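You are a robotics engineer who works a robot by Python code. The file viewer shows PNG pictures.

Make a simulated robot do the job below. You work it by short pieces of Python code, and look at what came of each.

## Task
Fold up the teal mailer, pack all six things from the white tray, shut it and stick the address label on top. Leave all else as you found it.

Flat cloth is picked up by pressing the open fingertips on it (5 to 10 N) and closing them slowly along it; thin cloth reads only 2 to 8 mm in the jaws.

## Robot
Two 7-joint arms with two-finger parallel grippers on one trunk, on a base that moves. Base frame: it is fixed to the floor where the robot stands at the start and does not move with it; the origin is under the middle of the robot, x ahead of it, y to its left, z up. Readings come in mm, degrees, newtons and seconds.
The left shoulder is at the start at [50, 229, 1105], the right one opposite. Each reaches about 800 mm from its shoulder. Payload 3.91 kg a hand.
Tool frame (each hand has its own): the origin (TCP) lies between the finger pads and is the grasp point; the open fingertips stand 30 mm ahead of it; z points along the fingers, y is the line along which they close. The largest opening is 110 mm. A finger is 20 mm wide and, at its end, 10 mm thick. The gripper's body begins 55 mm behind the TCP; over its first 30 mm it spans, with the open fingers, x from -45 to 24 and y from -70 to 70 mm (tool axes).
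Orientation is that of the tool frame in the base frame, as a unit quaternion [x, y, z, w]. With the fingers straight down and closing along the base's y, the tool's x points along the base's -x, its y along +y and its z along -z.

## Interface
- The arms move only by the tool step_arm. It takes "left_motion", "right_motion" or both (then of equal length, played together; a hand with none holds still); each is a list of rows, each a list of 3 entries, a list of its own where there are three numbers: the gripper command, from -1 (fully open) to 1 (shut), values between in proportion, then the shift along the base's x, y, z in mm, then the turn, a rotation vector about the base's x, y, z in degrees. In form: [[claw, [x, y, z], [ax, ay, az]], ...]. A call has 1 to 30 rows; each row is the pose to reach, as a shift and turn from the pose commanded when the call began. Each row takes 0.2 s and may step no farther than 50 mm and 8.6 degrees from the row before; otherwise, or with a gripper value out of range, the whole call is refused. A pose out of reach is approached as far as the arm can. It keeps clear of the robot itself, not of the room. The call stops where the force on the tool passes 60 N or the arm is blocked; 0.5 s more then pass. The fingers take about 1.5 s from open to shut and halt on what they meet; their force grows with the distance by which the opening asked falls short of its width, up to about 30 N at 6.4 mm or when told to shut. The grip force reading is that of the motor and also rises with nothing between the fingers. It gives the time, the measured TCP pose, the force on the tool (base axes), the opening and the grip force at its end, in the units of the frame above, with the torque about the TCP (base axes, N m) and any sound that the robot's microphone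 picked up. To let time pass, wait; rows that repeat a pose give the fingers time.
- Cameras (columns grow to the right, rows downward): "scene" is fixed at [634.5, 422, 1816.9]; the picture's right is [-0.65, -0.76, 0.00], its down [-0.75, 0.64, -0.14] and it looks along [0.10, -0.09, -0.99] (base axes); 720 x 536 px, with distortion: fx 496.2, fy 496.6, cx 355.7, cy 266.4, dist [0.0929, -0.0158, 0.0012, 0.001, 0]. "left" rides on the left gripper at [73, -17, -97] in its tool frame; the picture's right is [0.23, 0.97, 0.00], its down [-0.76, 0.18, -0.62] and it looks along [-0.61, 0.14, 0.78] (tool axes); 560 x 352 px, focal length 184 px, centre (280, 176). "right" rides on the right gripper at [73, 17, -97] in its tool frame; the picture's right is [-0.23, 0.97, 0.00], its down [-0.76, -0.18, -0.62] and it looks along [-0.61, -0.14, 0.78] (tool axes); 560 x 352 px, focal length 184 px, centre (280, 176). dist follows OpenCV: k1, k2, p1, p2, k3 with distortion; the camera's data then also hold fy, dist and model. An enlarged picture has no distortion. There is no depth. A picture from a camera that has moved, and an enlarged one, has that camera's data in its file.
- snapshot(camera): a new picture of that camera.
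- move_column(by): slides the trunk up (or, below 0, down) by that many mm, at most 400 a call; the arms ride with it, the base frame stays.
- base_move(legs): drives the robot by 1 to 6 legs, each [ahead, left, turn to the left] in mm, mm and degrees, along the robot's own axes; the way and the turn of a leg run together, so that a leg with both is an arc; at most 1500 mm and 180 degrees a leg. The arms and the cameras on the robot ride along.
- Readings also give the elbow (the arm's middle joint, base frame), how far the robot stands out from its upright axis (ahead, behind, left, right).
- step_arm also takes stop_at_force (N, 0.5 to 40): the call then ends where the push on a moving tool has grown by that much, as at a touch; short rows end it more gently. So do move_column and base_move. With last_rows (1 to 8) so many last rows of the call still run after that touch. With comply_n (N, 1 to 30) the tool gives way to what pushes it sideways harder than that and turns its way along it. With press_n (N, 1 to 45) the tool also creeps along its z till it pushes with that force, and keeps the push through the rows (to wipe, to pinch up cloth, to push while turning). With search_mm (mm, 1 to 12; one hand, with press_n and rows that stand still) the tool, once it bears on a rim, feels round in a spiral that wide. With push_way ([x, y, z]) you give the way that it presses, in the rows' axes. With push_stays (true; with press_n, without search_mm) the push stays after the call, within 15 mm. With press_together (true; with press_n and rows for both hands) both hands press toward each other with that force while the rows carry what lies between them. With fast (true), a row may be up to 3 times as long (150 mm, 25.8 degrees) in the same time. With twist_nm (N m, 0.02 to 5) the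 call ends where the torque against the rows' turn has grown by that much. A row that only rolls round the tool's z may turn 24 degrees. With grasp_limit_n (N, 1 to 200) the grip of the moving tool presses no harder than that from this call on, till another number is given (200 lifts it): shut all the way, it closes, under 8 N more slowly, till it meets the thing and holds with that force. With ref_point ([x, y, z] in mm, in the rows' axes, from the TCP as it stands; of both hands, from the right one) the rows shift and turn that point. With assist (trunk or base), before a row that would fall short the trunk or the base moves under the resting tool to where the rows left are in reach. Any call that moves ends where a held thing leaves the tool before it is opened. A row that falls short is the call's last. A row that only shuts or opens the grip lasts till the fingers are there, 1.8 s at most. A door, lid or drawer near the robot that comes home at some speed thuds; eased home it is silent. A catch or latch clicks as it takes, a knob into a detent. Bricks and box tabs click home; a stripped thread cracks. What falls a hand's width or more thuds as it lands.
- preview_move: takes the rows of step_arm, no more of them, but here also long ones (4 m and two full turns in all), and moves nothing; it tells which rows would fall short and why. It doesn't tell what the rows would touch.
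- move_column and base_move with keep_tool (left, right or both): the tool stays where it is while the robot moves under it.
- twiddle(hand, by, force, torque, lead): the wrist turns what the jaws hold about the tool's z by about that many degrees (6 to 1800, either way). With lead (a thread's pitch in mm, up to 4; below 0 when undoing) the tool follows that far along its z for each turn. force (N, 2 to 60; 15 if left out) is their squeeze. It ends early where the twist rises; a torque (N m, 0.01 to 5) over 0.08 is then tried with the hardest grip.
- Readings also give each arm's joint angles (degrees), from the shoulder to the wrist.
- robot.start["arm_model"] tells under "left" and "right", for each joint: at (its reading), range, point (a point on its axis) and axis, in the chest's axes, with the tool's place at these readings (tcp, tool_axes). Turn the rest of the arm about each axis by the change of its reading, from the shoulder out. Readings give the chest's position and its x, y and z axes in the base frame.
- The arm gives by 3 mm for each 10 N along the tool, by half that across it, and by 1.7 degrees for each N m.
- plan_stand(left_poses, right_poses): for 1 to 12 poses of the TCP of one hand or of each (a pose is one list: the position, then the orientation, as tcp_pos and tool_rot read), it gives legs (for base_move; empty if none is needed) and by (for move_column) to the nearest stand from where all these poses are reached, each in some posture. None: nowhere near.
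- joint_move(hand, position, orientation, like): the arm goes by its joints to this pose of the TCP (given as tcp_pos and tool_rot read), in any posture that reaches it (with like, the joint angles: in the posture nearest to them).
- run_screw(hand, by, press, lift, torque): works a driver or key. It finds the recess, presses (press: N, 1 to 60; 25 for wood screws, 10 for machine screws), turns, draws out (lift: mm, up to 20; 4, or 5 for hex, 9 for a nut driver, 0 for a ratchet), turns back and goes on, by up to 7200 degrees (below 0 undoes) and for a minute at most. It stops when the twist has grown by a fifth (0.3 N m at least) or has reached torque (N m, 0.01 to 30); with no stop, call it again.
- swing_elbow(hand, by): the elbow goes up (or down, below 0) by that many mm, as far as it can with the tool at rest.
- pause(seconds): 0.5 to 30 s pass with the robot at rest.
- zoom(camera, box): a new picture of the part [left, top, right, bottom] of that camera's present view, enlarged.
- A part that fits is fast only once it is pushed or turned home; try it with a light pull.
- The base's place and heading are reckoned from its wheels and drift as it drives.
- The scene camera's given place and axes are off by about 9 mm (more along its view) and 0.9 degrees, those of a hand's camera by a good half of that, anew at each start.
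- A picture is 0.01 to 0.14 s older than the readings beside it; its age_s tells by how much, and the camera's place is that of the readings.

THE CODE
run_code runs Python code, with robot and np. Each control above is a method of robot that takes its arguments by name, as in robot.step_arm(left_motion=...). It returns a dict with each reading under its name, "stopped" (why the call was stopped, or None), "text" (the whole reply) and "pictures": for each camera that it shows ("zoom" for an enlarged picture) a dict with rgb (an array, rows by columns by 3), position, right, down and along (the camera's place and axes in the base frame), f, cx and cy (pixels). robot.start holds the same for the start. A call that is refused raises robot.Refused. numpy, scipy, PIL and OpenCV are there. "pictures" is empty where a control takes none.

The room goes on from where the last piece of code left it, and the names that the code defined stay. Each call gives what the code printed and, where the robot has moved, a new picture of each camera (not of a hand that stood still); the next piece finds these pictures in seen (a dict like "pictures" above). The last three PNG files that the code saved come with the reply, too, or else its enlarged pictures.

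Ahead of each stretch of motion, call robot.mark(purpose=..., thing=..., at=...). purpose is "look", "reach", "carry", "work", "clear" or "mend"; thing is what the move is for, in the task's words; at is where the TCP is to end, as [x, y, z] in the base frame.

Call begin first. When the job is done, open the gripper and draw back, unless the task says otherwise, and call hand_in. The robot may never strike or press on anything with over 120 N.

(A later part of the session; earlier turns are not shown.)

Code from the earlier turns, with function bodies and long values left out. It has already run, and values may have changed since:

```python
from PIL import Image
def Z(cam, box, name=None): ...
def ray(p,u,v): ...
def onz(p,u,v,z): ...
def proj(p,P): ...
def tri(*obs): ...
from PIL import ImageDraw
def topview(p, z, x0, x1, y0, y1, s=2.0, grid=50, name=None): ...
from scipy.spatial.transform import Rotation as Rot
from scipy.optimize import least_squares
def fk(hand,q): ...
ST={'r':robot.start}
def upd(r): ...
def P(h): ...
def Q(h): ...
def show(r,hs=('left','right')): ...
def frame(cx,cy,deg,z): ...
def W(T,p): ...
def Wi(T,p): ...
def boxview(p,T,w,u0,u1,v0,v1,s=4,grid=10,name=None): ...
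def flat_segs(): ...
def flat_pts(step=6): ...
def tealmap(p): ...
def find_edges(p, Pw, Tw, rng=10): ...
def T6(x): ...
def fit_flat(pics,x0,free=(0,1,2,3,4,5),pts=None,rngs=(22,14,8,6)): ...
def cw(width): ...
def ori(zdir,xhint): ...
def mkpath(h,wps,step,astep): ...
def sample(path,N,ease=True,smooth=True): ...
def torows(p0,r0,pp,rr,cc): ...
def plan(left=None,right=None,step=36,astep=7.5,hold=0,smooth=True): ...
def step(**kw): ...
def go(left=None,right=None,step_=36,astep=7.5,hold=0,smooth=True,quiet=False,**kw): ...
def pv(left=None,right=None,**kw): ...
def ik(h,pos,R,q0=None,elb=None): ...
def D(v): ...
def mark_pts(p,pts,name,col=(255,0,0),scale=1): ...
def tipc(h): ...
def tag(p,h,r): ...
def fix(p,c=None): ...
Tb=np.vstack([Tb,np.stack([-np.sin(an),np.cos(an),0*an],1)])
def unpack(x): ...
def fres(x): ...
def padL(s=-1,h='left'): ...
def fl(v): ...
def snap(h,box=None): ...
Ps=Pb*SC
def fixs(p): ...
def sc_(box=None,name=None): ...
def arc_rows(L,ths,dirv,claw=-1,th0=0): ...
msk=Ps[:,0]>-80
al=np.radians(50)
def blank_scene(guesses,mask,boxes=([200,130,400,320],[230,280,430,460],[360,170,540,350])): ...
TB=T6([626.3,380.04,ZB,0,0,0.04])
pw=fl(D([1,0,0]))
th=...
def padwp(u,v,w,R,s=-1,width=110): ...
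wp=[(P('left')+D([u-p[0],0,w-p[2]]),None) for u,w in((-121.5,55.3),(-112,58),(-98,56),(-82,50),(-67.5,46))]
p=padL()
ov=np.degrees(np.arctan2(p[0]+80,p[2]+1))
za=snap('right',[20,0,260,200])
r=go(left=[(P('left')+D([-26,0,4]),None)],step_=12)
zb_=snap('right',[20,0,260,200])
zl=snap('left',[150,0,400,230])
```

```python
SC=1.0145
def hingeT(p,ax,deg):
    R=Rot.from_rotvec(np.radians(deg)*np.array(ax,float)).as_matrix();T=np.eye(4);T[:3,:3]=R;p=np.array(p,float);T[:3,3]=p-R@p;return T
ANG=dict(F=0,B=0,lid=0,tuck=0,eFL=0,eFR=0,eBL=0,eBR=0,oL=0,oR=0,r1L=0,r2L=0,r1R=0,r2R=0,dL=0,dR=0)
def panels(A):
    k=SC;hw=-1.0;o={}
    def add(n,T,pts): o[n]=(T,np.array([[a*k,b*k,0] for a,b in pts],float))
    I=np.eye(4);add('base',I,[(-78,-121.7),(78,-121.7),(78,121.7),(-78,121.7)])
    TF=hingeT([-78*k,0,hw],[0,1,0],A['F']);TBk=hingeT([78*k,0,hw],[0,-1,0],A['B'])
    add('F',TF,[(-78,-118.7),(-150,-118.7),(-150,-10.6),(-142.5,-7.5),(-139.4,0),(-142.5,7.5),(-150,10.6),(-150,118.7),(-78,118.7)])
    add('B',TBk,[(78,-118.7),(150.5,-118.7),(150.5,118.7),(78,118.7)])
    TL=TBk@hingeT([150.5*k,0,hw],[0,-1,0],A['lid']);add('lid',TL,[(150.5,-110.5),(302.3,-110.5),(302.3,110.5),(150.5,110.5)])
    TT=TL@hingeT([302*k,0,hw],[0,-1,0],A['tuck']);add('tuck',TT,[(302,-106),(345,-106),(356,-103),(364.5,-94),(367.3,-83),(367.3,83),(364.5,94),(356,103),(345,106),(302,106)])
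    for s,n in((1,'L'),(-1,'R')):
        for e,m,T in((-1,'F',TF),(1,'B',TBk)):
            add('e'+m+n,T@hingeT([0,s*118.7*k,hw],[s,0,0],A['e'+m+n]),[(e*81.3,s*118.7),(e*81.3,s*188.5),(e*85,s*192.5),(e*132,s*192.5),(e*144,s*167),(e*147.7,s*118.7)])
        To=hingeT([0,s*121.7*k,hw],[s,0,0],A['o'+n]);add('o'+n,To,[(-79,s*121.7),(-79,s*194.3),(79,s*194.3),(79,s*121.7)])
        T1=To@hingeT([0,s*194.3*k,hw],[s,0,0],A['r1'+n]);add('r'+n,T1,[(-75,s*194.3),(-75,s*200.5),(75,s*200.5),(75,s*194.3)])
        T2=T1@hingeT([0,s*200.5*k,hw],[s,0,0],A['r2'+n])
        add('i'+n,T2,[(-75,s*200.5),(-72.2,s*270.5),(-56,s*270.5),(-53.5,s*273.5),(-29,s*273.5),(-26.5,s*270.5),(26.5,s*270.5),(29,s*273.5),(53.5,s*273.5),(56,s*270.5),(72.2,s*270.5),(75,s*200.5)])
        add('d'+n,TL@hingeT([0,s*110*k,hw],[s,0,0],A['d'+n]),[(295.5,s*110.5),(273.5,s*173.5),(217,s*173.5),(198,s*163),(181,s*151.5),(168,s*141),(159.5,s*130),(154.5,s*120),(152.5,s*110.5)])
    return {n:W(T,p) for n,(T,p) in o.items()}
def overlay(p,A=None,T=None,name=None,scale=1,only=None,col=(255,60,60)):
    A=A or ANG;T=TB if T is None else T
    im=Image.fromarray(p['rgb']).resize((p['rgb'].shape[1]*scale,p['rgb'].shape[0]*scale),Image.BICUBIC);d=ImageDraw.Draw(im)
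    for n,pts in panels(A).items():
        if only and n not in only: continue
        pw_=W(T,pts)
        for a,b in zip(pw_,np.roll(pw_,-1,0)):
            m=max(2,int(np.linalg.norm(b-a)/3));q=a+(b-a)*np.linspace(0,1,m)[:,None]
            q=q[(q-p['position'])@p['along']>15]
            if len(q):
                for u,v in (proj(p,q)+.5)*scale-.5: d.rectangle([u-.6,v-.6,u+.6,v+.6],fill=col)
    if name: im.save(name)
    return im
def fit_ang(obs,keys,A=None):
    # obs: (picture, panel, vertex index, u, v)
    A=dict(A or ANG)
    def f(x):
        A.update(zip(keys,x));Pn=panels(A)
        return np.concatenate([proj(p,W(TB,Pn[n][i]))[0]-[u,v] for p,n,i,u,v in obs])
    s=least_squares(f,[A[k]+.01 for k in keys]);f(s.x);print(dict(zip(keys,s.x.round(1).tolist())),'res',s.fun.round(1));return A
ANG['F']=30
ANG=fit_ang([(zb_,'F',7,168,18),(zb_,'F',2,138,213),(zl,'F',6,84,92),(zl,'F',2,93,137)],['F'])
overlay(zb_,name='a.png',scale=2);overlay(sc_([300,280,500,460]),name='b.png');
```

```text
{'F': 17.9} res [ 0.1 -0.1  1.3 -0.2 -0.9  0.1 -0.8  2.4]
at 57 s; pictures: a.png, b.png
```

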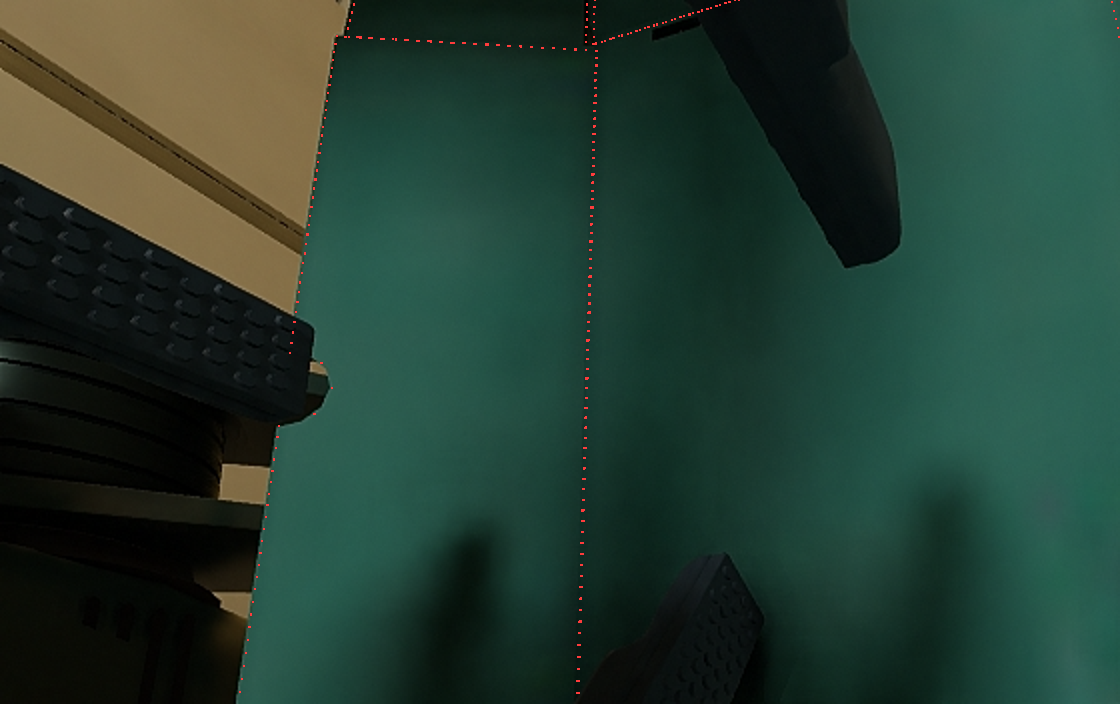

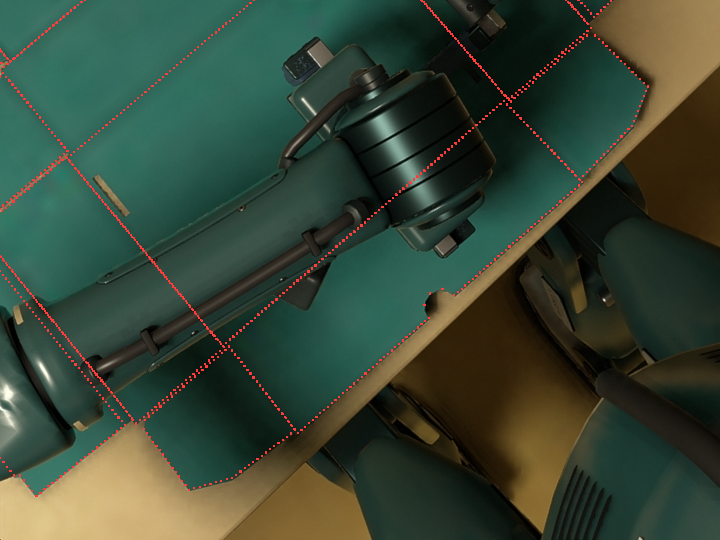

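```python
robot.mark(purpose='mend',thing='teal mailer: front wall',at=fl(W(TB,[-105,-28,38])))
r=step(right_motion=[[-1,[22*f,0,0],[0,0,-2*f]] for f in (.2,.5,.8,1,1)],press_n=32,push_way=[0,0,-1],push_stays=True)
Rl=ori(D([np.tan(np.radians(10)),0,-1]),D([0,1,0]))
go(left=[padwp(-135,-28,48,Rl),padwp(-158,-28,28,Rl),padwp(-151,-28,4,Rl)],step_=22);print(padL())
robot.mark(purpose='work',thing='teal mailer: fold the front wall up',at=fl(W(TB,[0,-28,80])))
wp=[]
for t in (18,26,34,42,50,58):
    a=np.radians(t);wp.append(padwp(-79.1-72.8*np.cos(a)+3,-28,-1+72.8*np.sin(a)-16.7,Rl))
for t,rad in ((72,52),(88,49),(104,49),(120,49)):
    a=np.radians(t);wp.append(padwp(-79.1-rad*np.cos(a)-1*np.sin(a),-28,-1+rad*np.sin(a)-np.cos(a),Rl))
r=go(left=wp,step_=9,hold=2);print(padL(),r['left_mean force'],r['right_force'])
za=snap('right',[20,0,300,220]);A=dict(ANG,F=120);overlay(za,A,name='a.png',scale=2);
```

```text
t 60.1 stopped None
  left [525.3 352.3 864.8] z [0.169, 0.0, -0.986] x [-0.004, 1.0, -0.0] F [0.3, -0.5, -0.4] w 110.1 gf 0.1 q [88.6, 12.2, -101.0, 130.0, 73.0, -87.0, 29.6]
[-150.2   -27.86    3.62]
t 63.6 stopped None
  left [617.4 351.  904.8] z [0.165, -0.001, -0.986] x [-0.001, 1.0, -0.002] F [-3.3, -0.5, 4.1] w 110.1 gf 0.0 q [93.8, 17.3, -95.5, 116.2, 82.1, -85.9, 9.5]
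[-58.27 -29.12  43.83] [-3.55, -0.51, 3.34] [0.3, -1.1, 31.7]
at 64 s; pictures: scene, right, left, a.png
```

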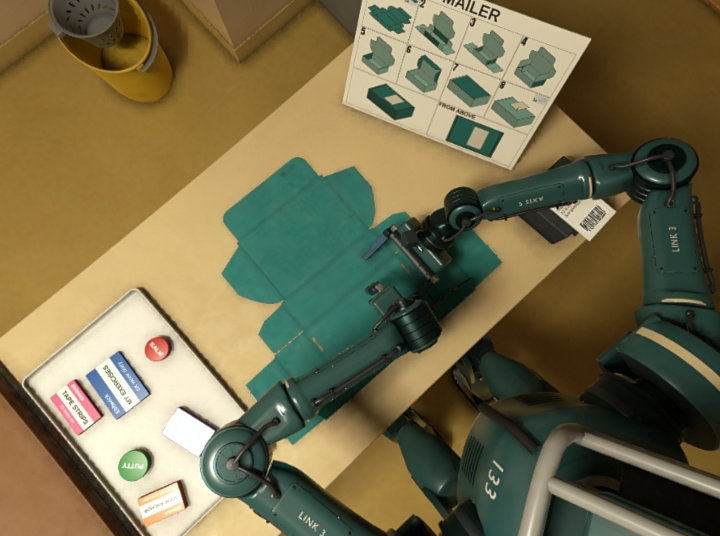

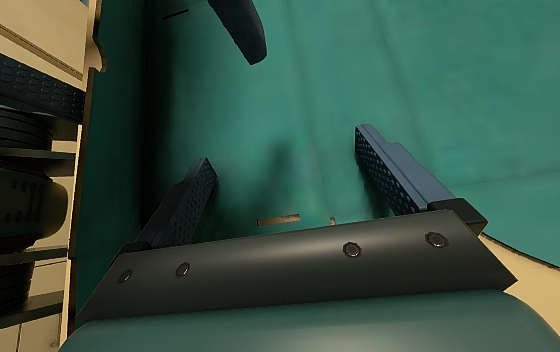

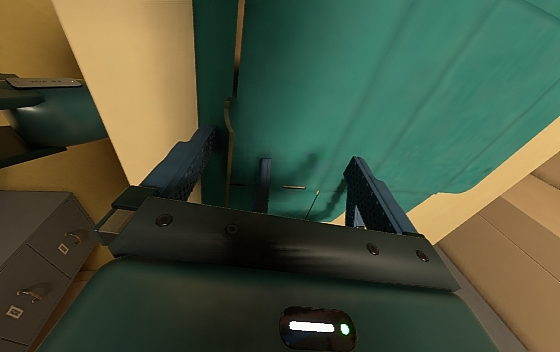

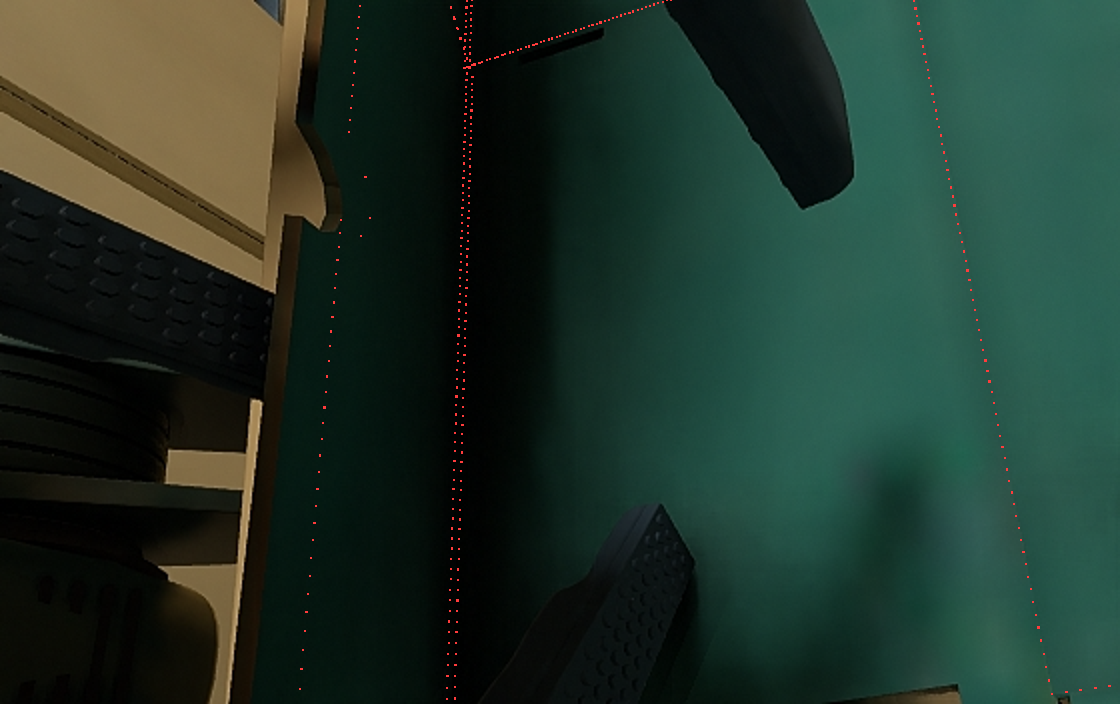

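```python
fit_ang([(za,'F',2,151,109),(za,'F',6,158,2)],['F'],dict(ANG,F=113))
r=go(left=[padwp(-92,-28,50,Rl)],step_=12);print(padL())
za=snap('right',[0,0,280,220]);overlay(za,dict(ANG,F=90),name='a.png',scale=2)
zl=snap('left',[150,0,400,230]);overlay(zl,dict(ANG,F=90),name='b.png',scale=2);
```

```text
{'F': 114.8} res [-2.3 -1.7 -4.5 60.9]
t 65.1 stopped None
  left [585.  354.2 910.5] z [0.184, -0.002, -0.983] x [0.002, 1.0, -0.001] F [-2.0, 0.6, -1.1] w 110.1 gf 0.0 q [94.4, 16.5, -94.9, 122.5, 81.6, -87.6, 16.5]
[-89.89 -25.75  48.57]
at 65 s; pictures: scene, left, a.png, b.png
```

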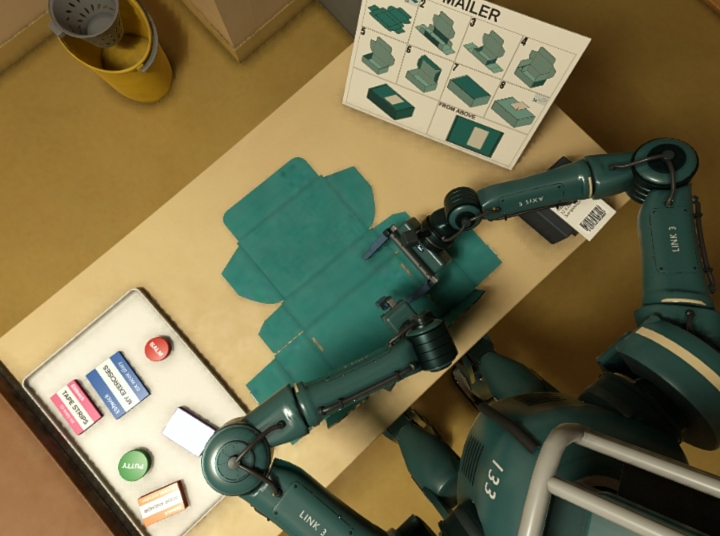

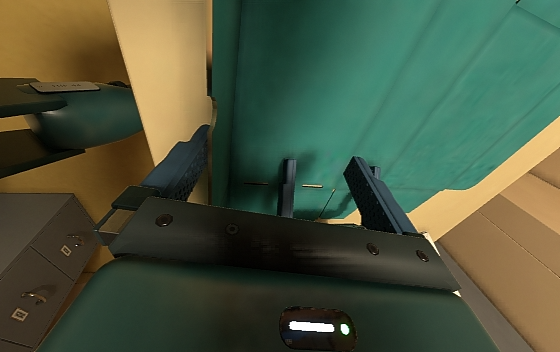

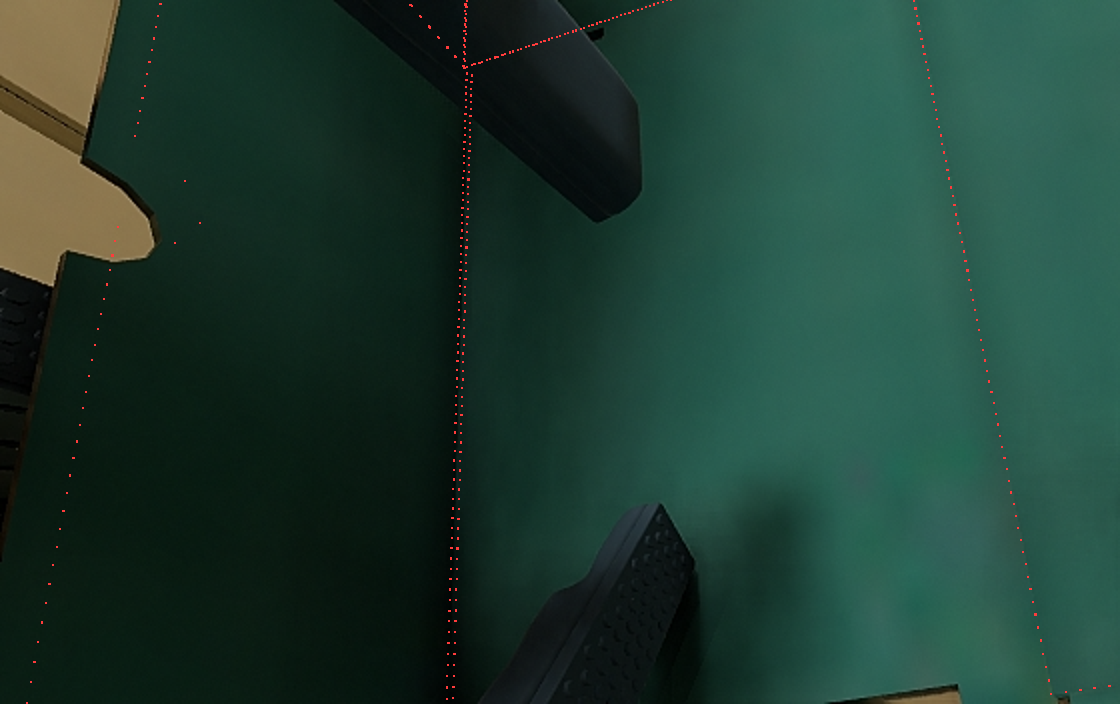

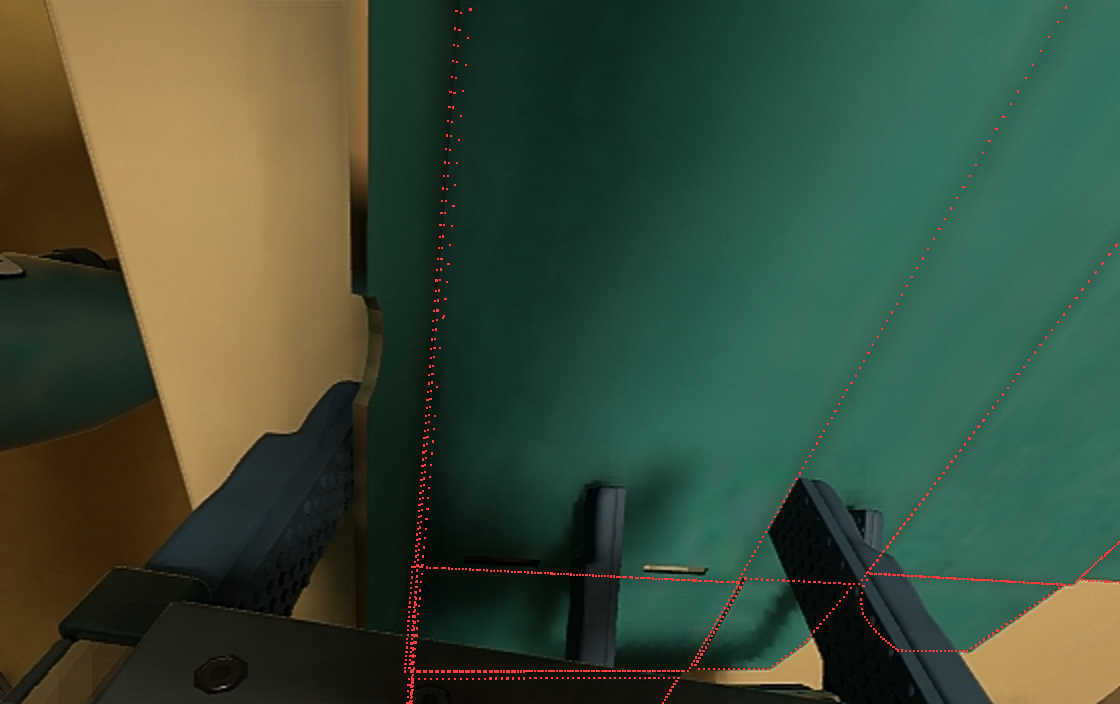

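```python
r=upd(robot.pause(seconds=1.0));print(r['left_force'],r.get('left_mean force'),r['left_wrist_torque'])
fit_ang([(za,'F',2,33,126),(za,'F',6,42,80)],['F'],dict(ANG,F=80))
robot.mark(purpose='clear',thing='teal mailer: front wall',at=fl(padwp(-135,-28,35,Rl)[0]))
r=go(left=[padwp(-112,-28,46,Rl),padwp(-134,-28,34,Rl)],step_=12,hold=2);print(padL(),r['left_mean force'])
za=snap('right',[0,0,280,220]);overlay(za,dict(ANG,F=55),name='a.png',scale=2)
zl=snap('left',[150,0,400,230]);overlay(zl,dict(ANG,F=55),name='b.png',scale=2);
```

```text
[-0.4, -0.6, 0.5] [-0.99, -0.47, 0.05] [-0.03, 0.06, 0.01]
{'F': 78.2} res [ 0.  -0.2  0.6  0.9]
t 67.7 stopped None
  left [541.4 351.1 895.1] z [0.179, 0.007, -0.984] x [0.001, 1.0, 0.007] F [0.3, 0.3, -0.5] w 110.1 gf 0.0 q [92.8, 13.2, -96.3, 128.5, 79.4, -88.5, 25.9]
[-133.72  -28.53   33.44] [-0.24, 0.1, 0.04]
at 68 s; pictures: scene, left, a.png, b.png
```

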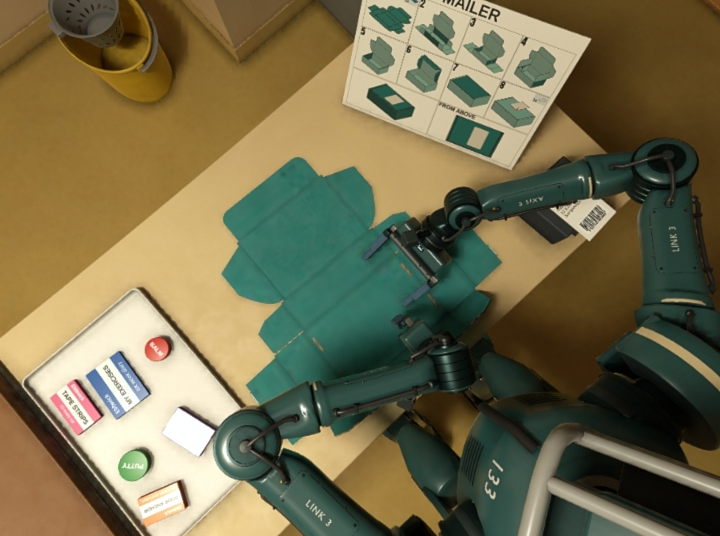

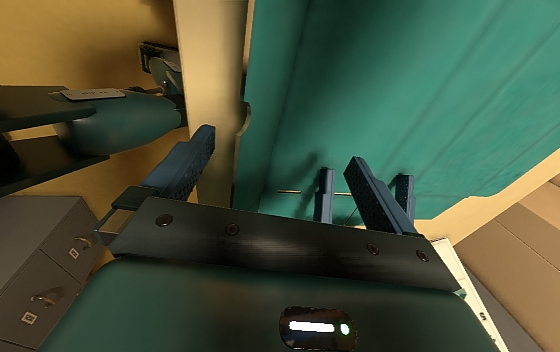

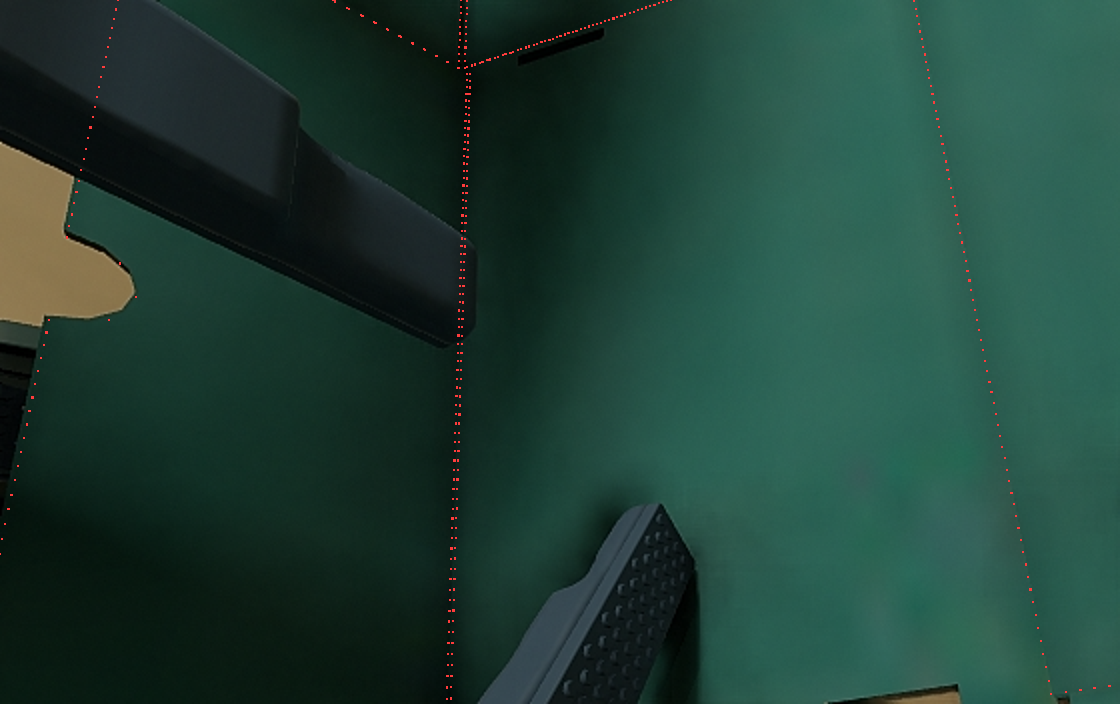

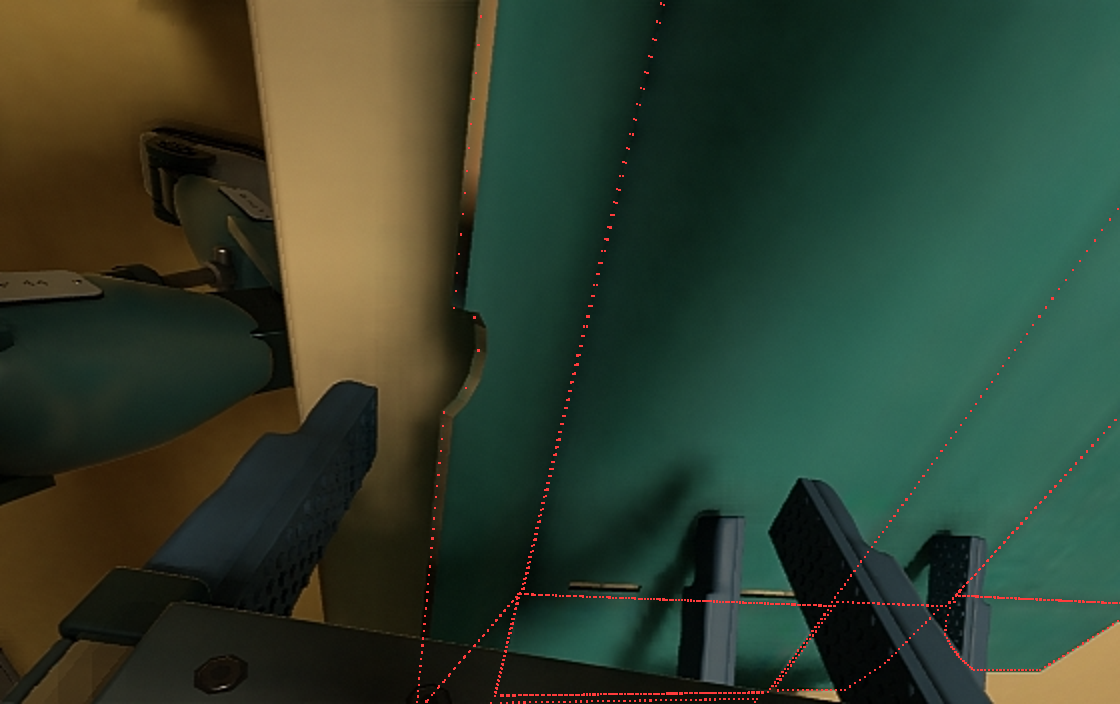

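```python
ANG['F']=56
Rh=ori(D([0,np.sin(al),-np.cos(al)]),D([0,1,1]))
tR=W(TB,[-3,25,0])-Rh.apply([-10,0,30])
Rb=ori(D([-np.tan(np.radians(2.5)),0,-1]),D([0,1,0]))
tL=padwp(302.5,128,3,Rb,1)
wl=[(P('left')+[0,12,42],None),padwp(90,95,85,Rb,1),padwp(290,128,30,Rb,1),tL]
wr=[(P('right')+[0,0,8],Rh),(P('right')+[-8,5,14],Rh),(tR+[10,-20,14],Rh),(tR+[0,0,3],Rh)]
m=plan(left=wl,right=wr)
print(len(m['left_motion']),robot.preview_move(**m)['text'])
for a,b in zip(m['left_motion'],m['right_motion']): print(Wi(TB,P('left')+a[1]),Wi(TB,P('right')+b[1]))
```

```text
15 every row is in reach
[-84.92 -25.2   93.65] [ 52.64 -91.08  31.81]
[-84.6  -14.42 115.03] [ 48.91 -89.02  38.93]
[-73.39   5.56 116.03] [ 42.08 -83.46  40.65]
[-49.91  32.57 116.71] [ 37.   -76.87  40.73]
[-19.35  60.68 117.13] [ 32.31 -69.13  40.8 ]
[ 13.07  83.97 117.33] [ 27.96 -60.51  40.85]
[ 42.5   96.88 117.29] [ 23.85 -51.31  40.89]
[ 74.18 105.11 115.  ] [ 19.92 -41.82  40.91]
[109.64 112.47 109.73] [ 16.09 -32.33  40.93]
[146.12 118.69 101.73] [ 12.28 -23.13  40.94]
[180.91 123.53  91.27] [  8.42 -14.5   40.94]
[211.27 126.71  78.61] [ 4.5  -6.59 39.93]
[234.46 127.99  64.  ] [ 0.7   1.01 35.47]
[245.21 128.    45.74] [-1.9   6.23 31.55]
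[248.86 128.    35.37] [-3.    8.45 29.94]
at 68 s; pictures: scene
```

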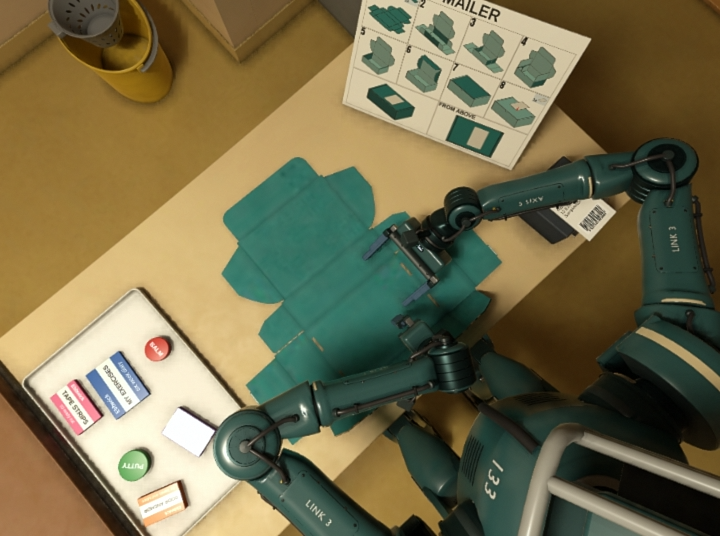

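```python
robot.mark(purpose='reach',thing='teal mailer: lid edge',at=fl(tL[0]))
r=step(**m);show(r);print(padL(1))
robot.mark(purpose='work',thing='teal mailer: hold it down',at=fl(tR))
r=step(right_motion=[[-1,[0,0,0],[0,0,0]]]*6,press_n=32,push_way=[0,0,-1],push_stays=True);show(r,['right'])
zl=snap('left',[280,90,440,230]);overlay(zl,name='a.png',scale=2)
overlay(sc_([190,130,520,460]),name='b.png');print(padL(1))
```

```text
t 71.2 stopped None
  left [875.4 506.1 856.7] z [-0.048, -0.003, -0.999] x [-0.003, 1.0, -0.003] F [-1.0, -0.2, 0.2] w 110.1 gf 0.2 q [84.4, 14.7, -90.8, 44.0, 89.3, -87.0, -60.5]
  right [621.4 388.8 849.1] z [0.001, 0.765, -0.644] x [-0.001, 0.644, 0.765] F [1.1, -0.1, 29.5] w 110.1 gf 0.0 q [81.8, 34.1, -107.2, 115.3, -95.7, 24.2, -12.9]
[302.73 125.91   1.79]
t 72.5 stopped None
  right [621.5 389.3 849.1] z [0.002, 0.767, -0.641] x [0.001, 0.641, 0.767] F [-0.8, -0.1, 32.0] w 110.1 gf 0.0 q [81.7, 34.1, -107.1, 115.2, -95.3, 24.0, -13.4]
[302.32 126.41   3.54]
at 73 s; pictures: scene, right, left, a.png, b.png
```

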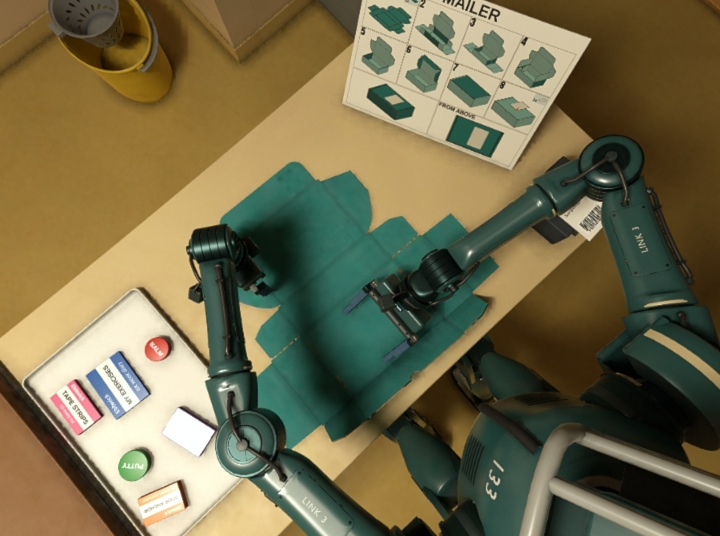

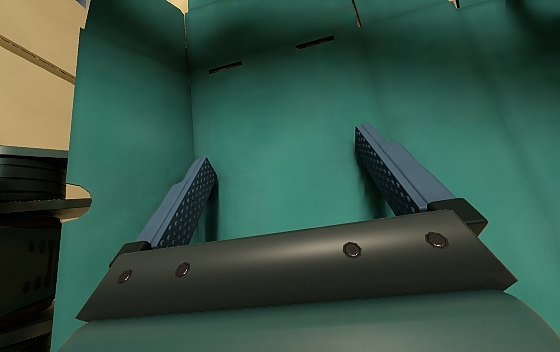

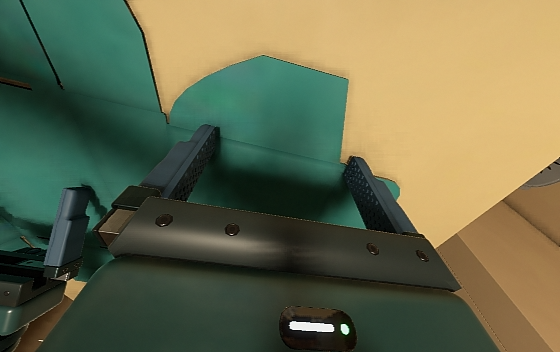

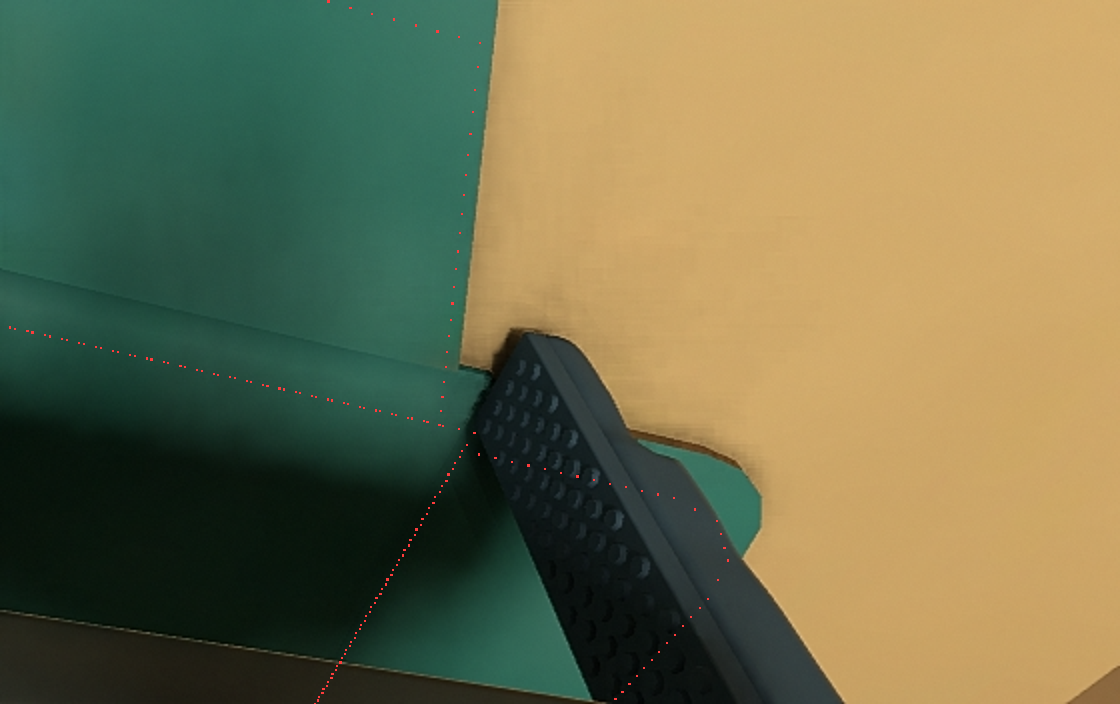

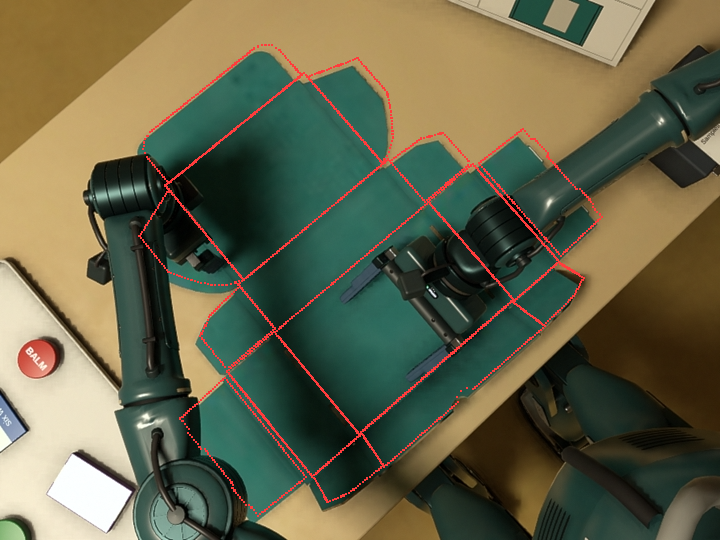

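```python
def CMD(h):
    r=ST['r'];F=np.array(r[h+'_force'],float);R=Q(h)
    if np.linalg.norm(F)<3: return P(h),R
    z=R.apply([0,0,1]);d=0.15*F+0.15*(F@z)*z
    return P(h)-d, Rot.from_rotvec(-np.radians(1.7)*np.array(r[h+'_wrist_torque']))*R
def plan(left=None,right=None,step=36,astep=7.5,hold=0,smooth=True):
    paths={h:mkpath(h,w,step,astep) for h,w in (('left',left),('right',right)) if w}
    N=int(np.ceil(max(p[0][-1] for p in paths.values())));N=max(N,1)
    if N>=3:N+=2
    while True:
        out={};ok=True
        for h,p in paths.items():
            pp,rr,cc=sample(p,N,smooth=smooth);p0,r0=CMD(h)
            if np.linalg.norm(np.diff(np.vstack([p0,pp]),axis=0),axis=1).max()>49: ok=False
            ra=Rot.concatenate([r0,rr])
            if np.degrees((ra[1:]*ra[:-1].inv()).magnitude()).max()>8.5: ok=False
            rows=torows(p0,r0,pp,rr,cc);out[h+'_motion']=rows+[rows[-1]]*hold
        if ok or N>40: return out
        N+=1
x1=blank_scene([[626,390,0.5]],msk)
pl=[snap('left',[100,0,300,130]),snap('left',[260,30,440,230])]
x2,e,n,_=fit_flat(pl,x1,free=(0,1,5),pts=(Ps[msk],Tb[msk]));print(x2,e,n)
TB=T6(x1)
zl=snap('left',[280,90,440,230]);overlay(zl,name='a.png',scale=2)
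overlay(sc_([190,130,520,460]),name='b.png');print(padL(1), Wi(TB,P('right')+Q('right').apply([-10,0,30])))
```

```text
scene fit (array([623.46, 390.6 , 822.3 ,   0.  ,   0.  ,   0.07]), np.float64(0.3038308407478235), 189)
[624.28 390.48 822.3    0.     0.     0.34] 0.7857579668257819 33
[305.21 115.69   3.54] [-1.9  15.31 -0.11]
at 73 s; pictures: a.png, b.png
```

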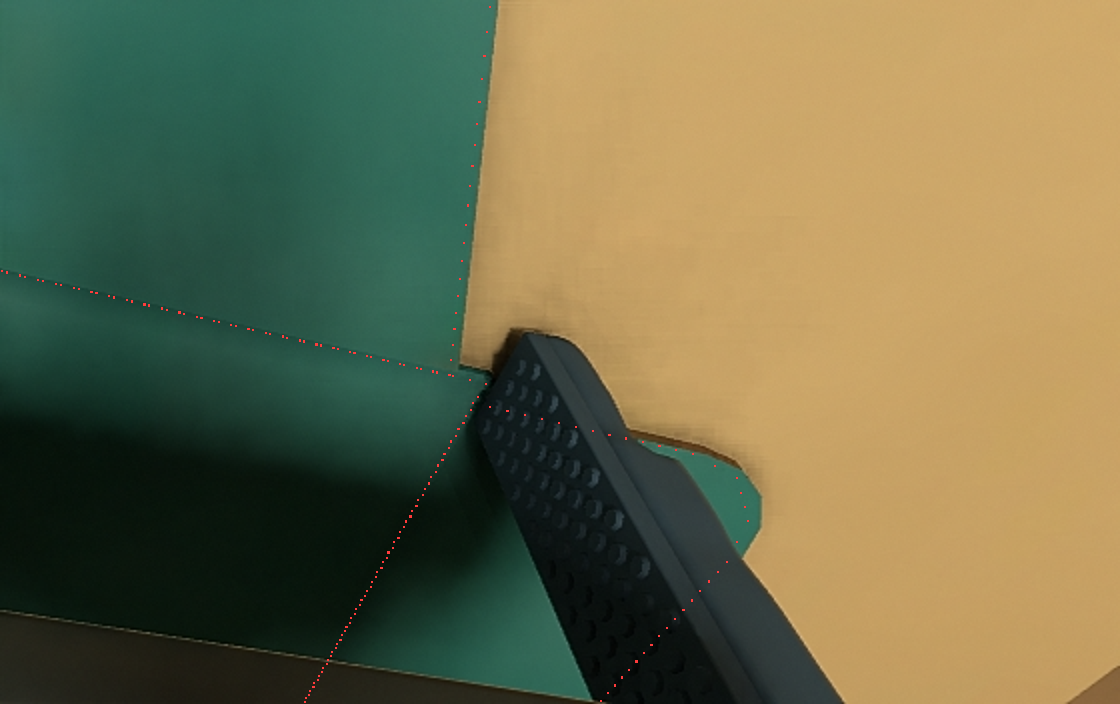

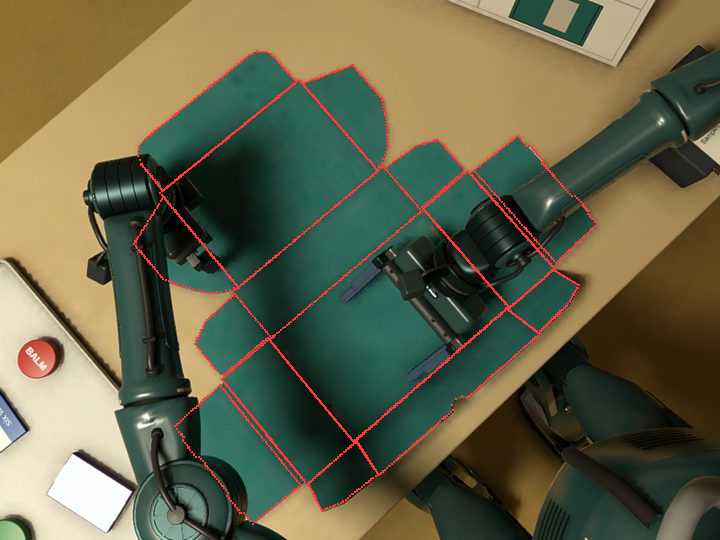

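```python
robot.mark(purpose='reach',thing='teal mailer: lid edge',at=fl(padwp(302,130,-2,Rb,1)[0]))
go(left=[padwp(304,129,3,Rb,1),padwp(303,130,1,Rb,1)],step_=9);print(padL(1))
r=step(left_motion=[[-1,[0,0,-0.6*i],[0,0,0]] for i in range(1,11)],stop_at_force=2.5)
show(r,['left']);print(padL(1),padL(-1))
robot.mark(purpose='work',thing='teal mailer: raise the back wall and lid',at=fl(W(TB,[80,130,230])))
pw=fl(D([-1,0,0]))
r=step(left_motion=[[-1,[0,0,0],[0,0,0]]]*5+[[-1,[0,0,-.7],[0,0,0]],[-1,[0,0,-1.4],[0,0,0]],[-1,[0,0,-1.4],[0,0,0]]],press_n=7,push_way=pw)
show(r);print(padL(1))
zl=snap('left',[300,120,400,200]);overlay(zl,name='a.png',scale=1);
```

```text
t 73.5 stopped None
  left [873.2 521.8 855.7] z [-0.045, -0.003, -0.999] x [-0.003, 1.0, -0.003] F [0.5, -0.2, 0.3] w 110.1 gf 0.1 q [85.6, 17.6, -93.8, 46.8, 91.8, -85.7, -60.6]
[303.53 130.89   0.94]
t 76.0 stopped stopped in row 10 (left hand): the force on the tool changed by as much as was asked; the commanded pose now lies on the row's line, as far along as the tool got
  left [874.4 521.9 852.8] z [-0.045, -0.003, -0.999] x [-0.003, 1.0, -0.003] F [-0.5, 0.0, -0.7] w 110.1 gf 0.1 q [85.2, 17.1, -93.6, 45.8, 91.6, -85.5, -61.1]
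[304.73 130.99  -1.96] [194.74 130.82   3.02]
t 77.7 stopped None
  left [866.7 522.4 853.2] z [-0.038, -0.002, -0.999] x [-0.006, 1.0, -0.001] F [5.6, -0.2, -0.9] w 110.1 gf 0.2 q [85.2, 19.4, -93.6, 50.6, 91.0, -85.0, -58.3]
  right [621.9 389.3 849.1] z [0.002, 0.767, -0.641] x [0.001, 0.641, 0.767] F [-0.3, -0.1, 31.2] w 110.1 gf 0.1 q [81.9, 34.2, -107.0, 115.3, -95.2, 24.2, -13.3]
[297.26 131.7   -1.18]
at 78 s; pictures: scene, left, a.png
```

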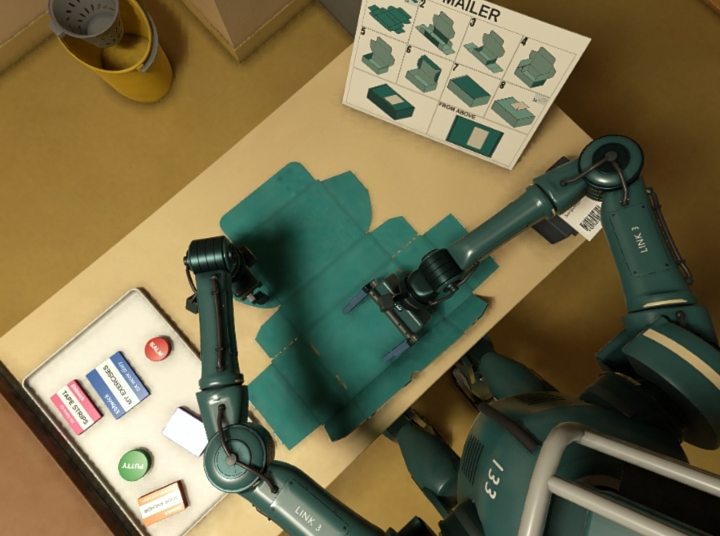

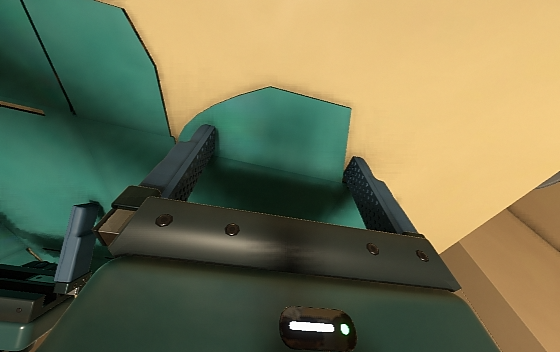

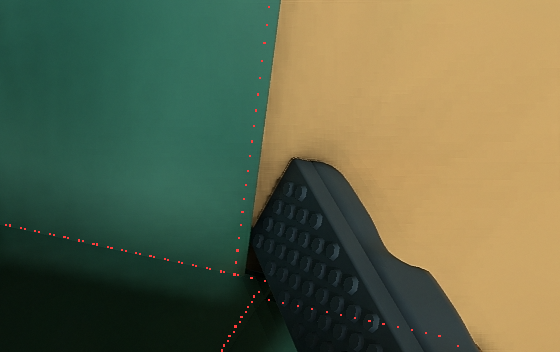

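```python
r=step(left_motion=[[-1,[0,0,-1.2],[0,0,0]],[-1,[0,0,-2.0],[0,0,0]]],press_n=7,push_way=pw)
print(r['time'],padL(1),r['left_force'])
Lc=218.2
def ret(h): return Lc-np.sqrt(Lc**2-h*h)
h0=-1.5;ok=True
for h1,dl in ((9,0.5),(22,1.0),(40,1.4),(62,1.3)):
    hs=np.linspace(h0,h1,4)[1:]
    rows=[[-1,fl(D([-(ret(max(h,0))-ret(max(h0,0)))-dl*(i+1)/3,0,h-h0])),[0,0,0]] for i,h in enumerate(hs)]
    r=step(left_motion=rows,press_n=7,push_way=pw);h0=h1
    p=padL(1);F=r['left_force'];print(r['time'],p,F,'M',round(F[0]*(p[2]+1.7)-F[2]*(p[0]-79)),'R',np.hypot(p[2]+1.7,p[0]-79).round(1),r['stopped'])
    if F[0]<1.5: break
zl=snap('left',[200,40,440,230]);Image.fromarray(zl['rgb']).save('a.png')
```

```text
78.3 [297.43 131.81  -1.22] [6.3, -0.4, 2.0]
79.5 [295.96 130.45   5.52] [5.7, -0.5, -0.4] M 128 R 217.1 None
80.5 [295.8  131.04  18.7 ] [6.0, -1.0, -0.1] M 144 R 217.8 None
81.6 [292.4 131.8  35.2] [6.5, 1.4, -0.5] M 347 R 216.6 None
82.7 [285.43 131.7   58.44] [0.8, 0.9, 0.3] M -14 R 215.0 None
at 83 s; pictures: scene, left, a.png
```

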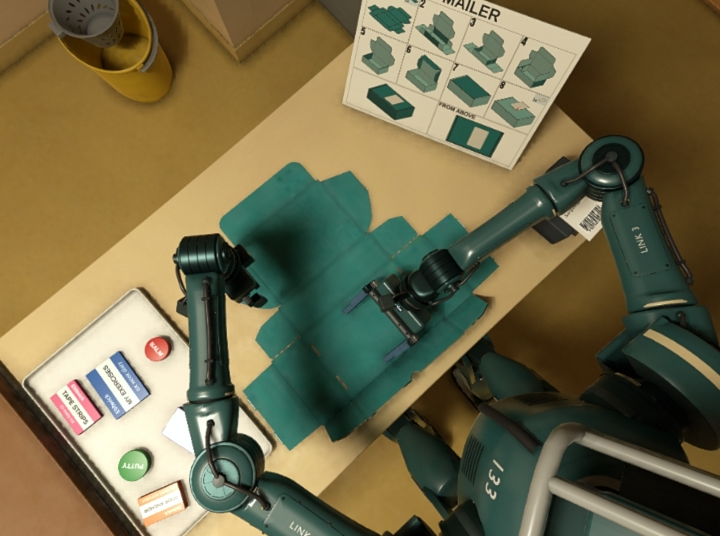

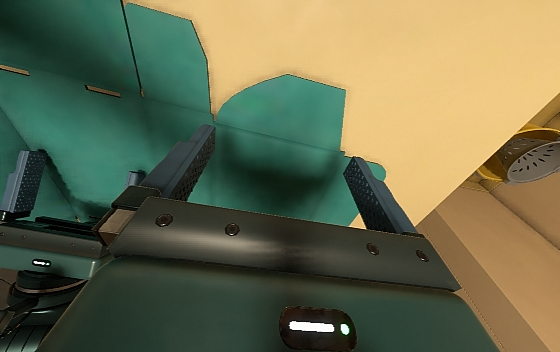

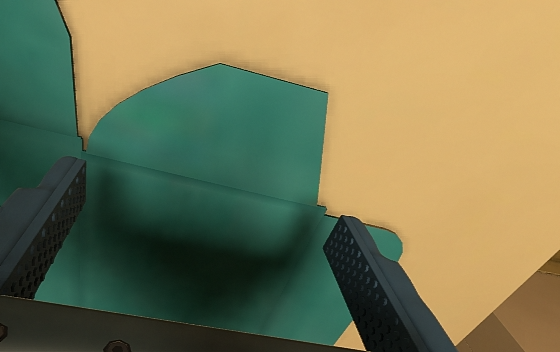

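```python
x1=blank_scene([[623.5,390.6,0.1]],msk)
TB=T6(x1)
zl=snap('left',[200,40,440,230]);overlay(zl,name='a.png',scale=2)
zr=snap('right',[300,0,560,180]);overlay(zr,name='b.png',scale=2);print(padL(1))
```

```text
scene fit (array([623.13, 390.82, 822.3 ,   0.  ,   0.  ,   0.23]), np.float64(0.35061892383464544), 217)
[286.14 130.67  58.44]
at 83 s; pictures: a.png, b.png
```

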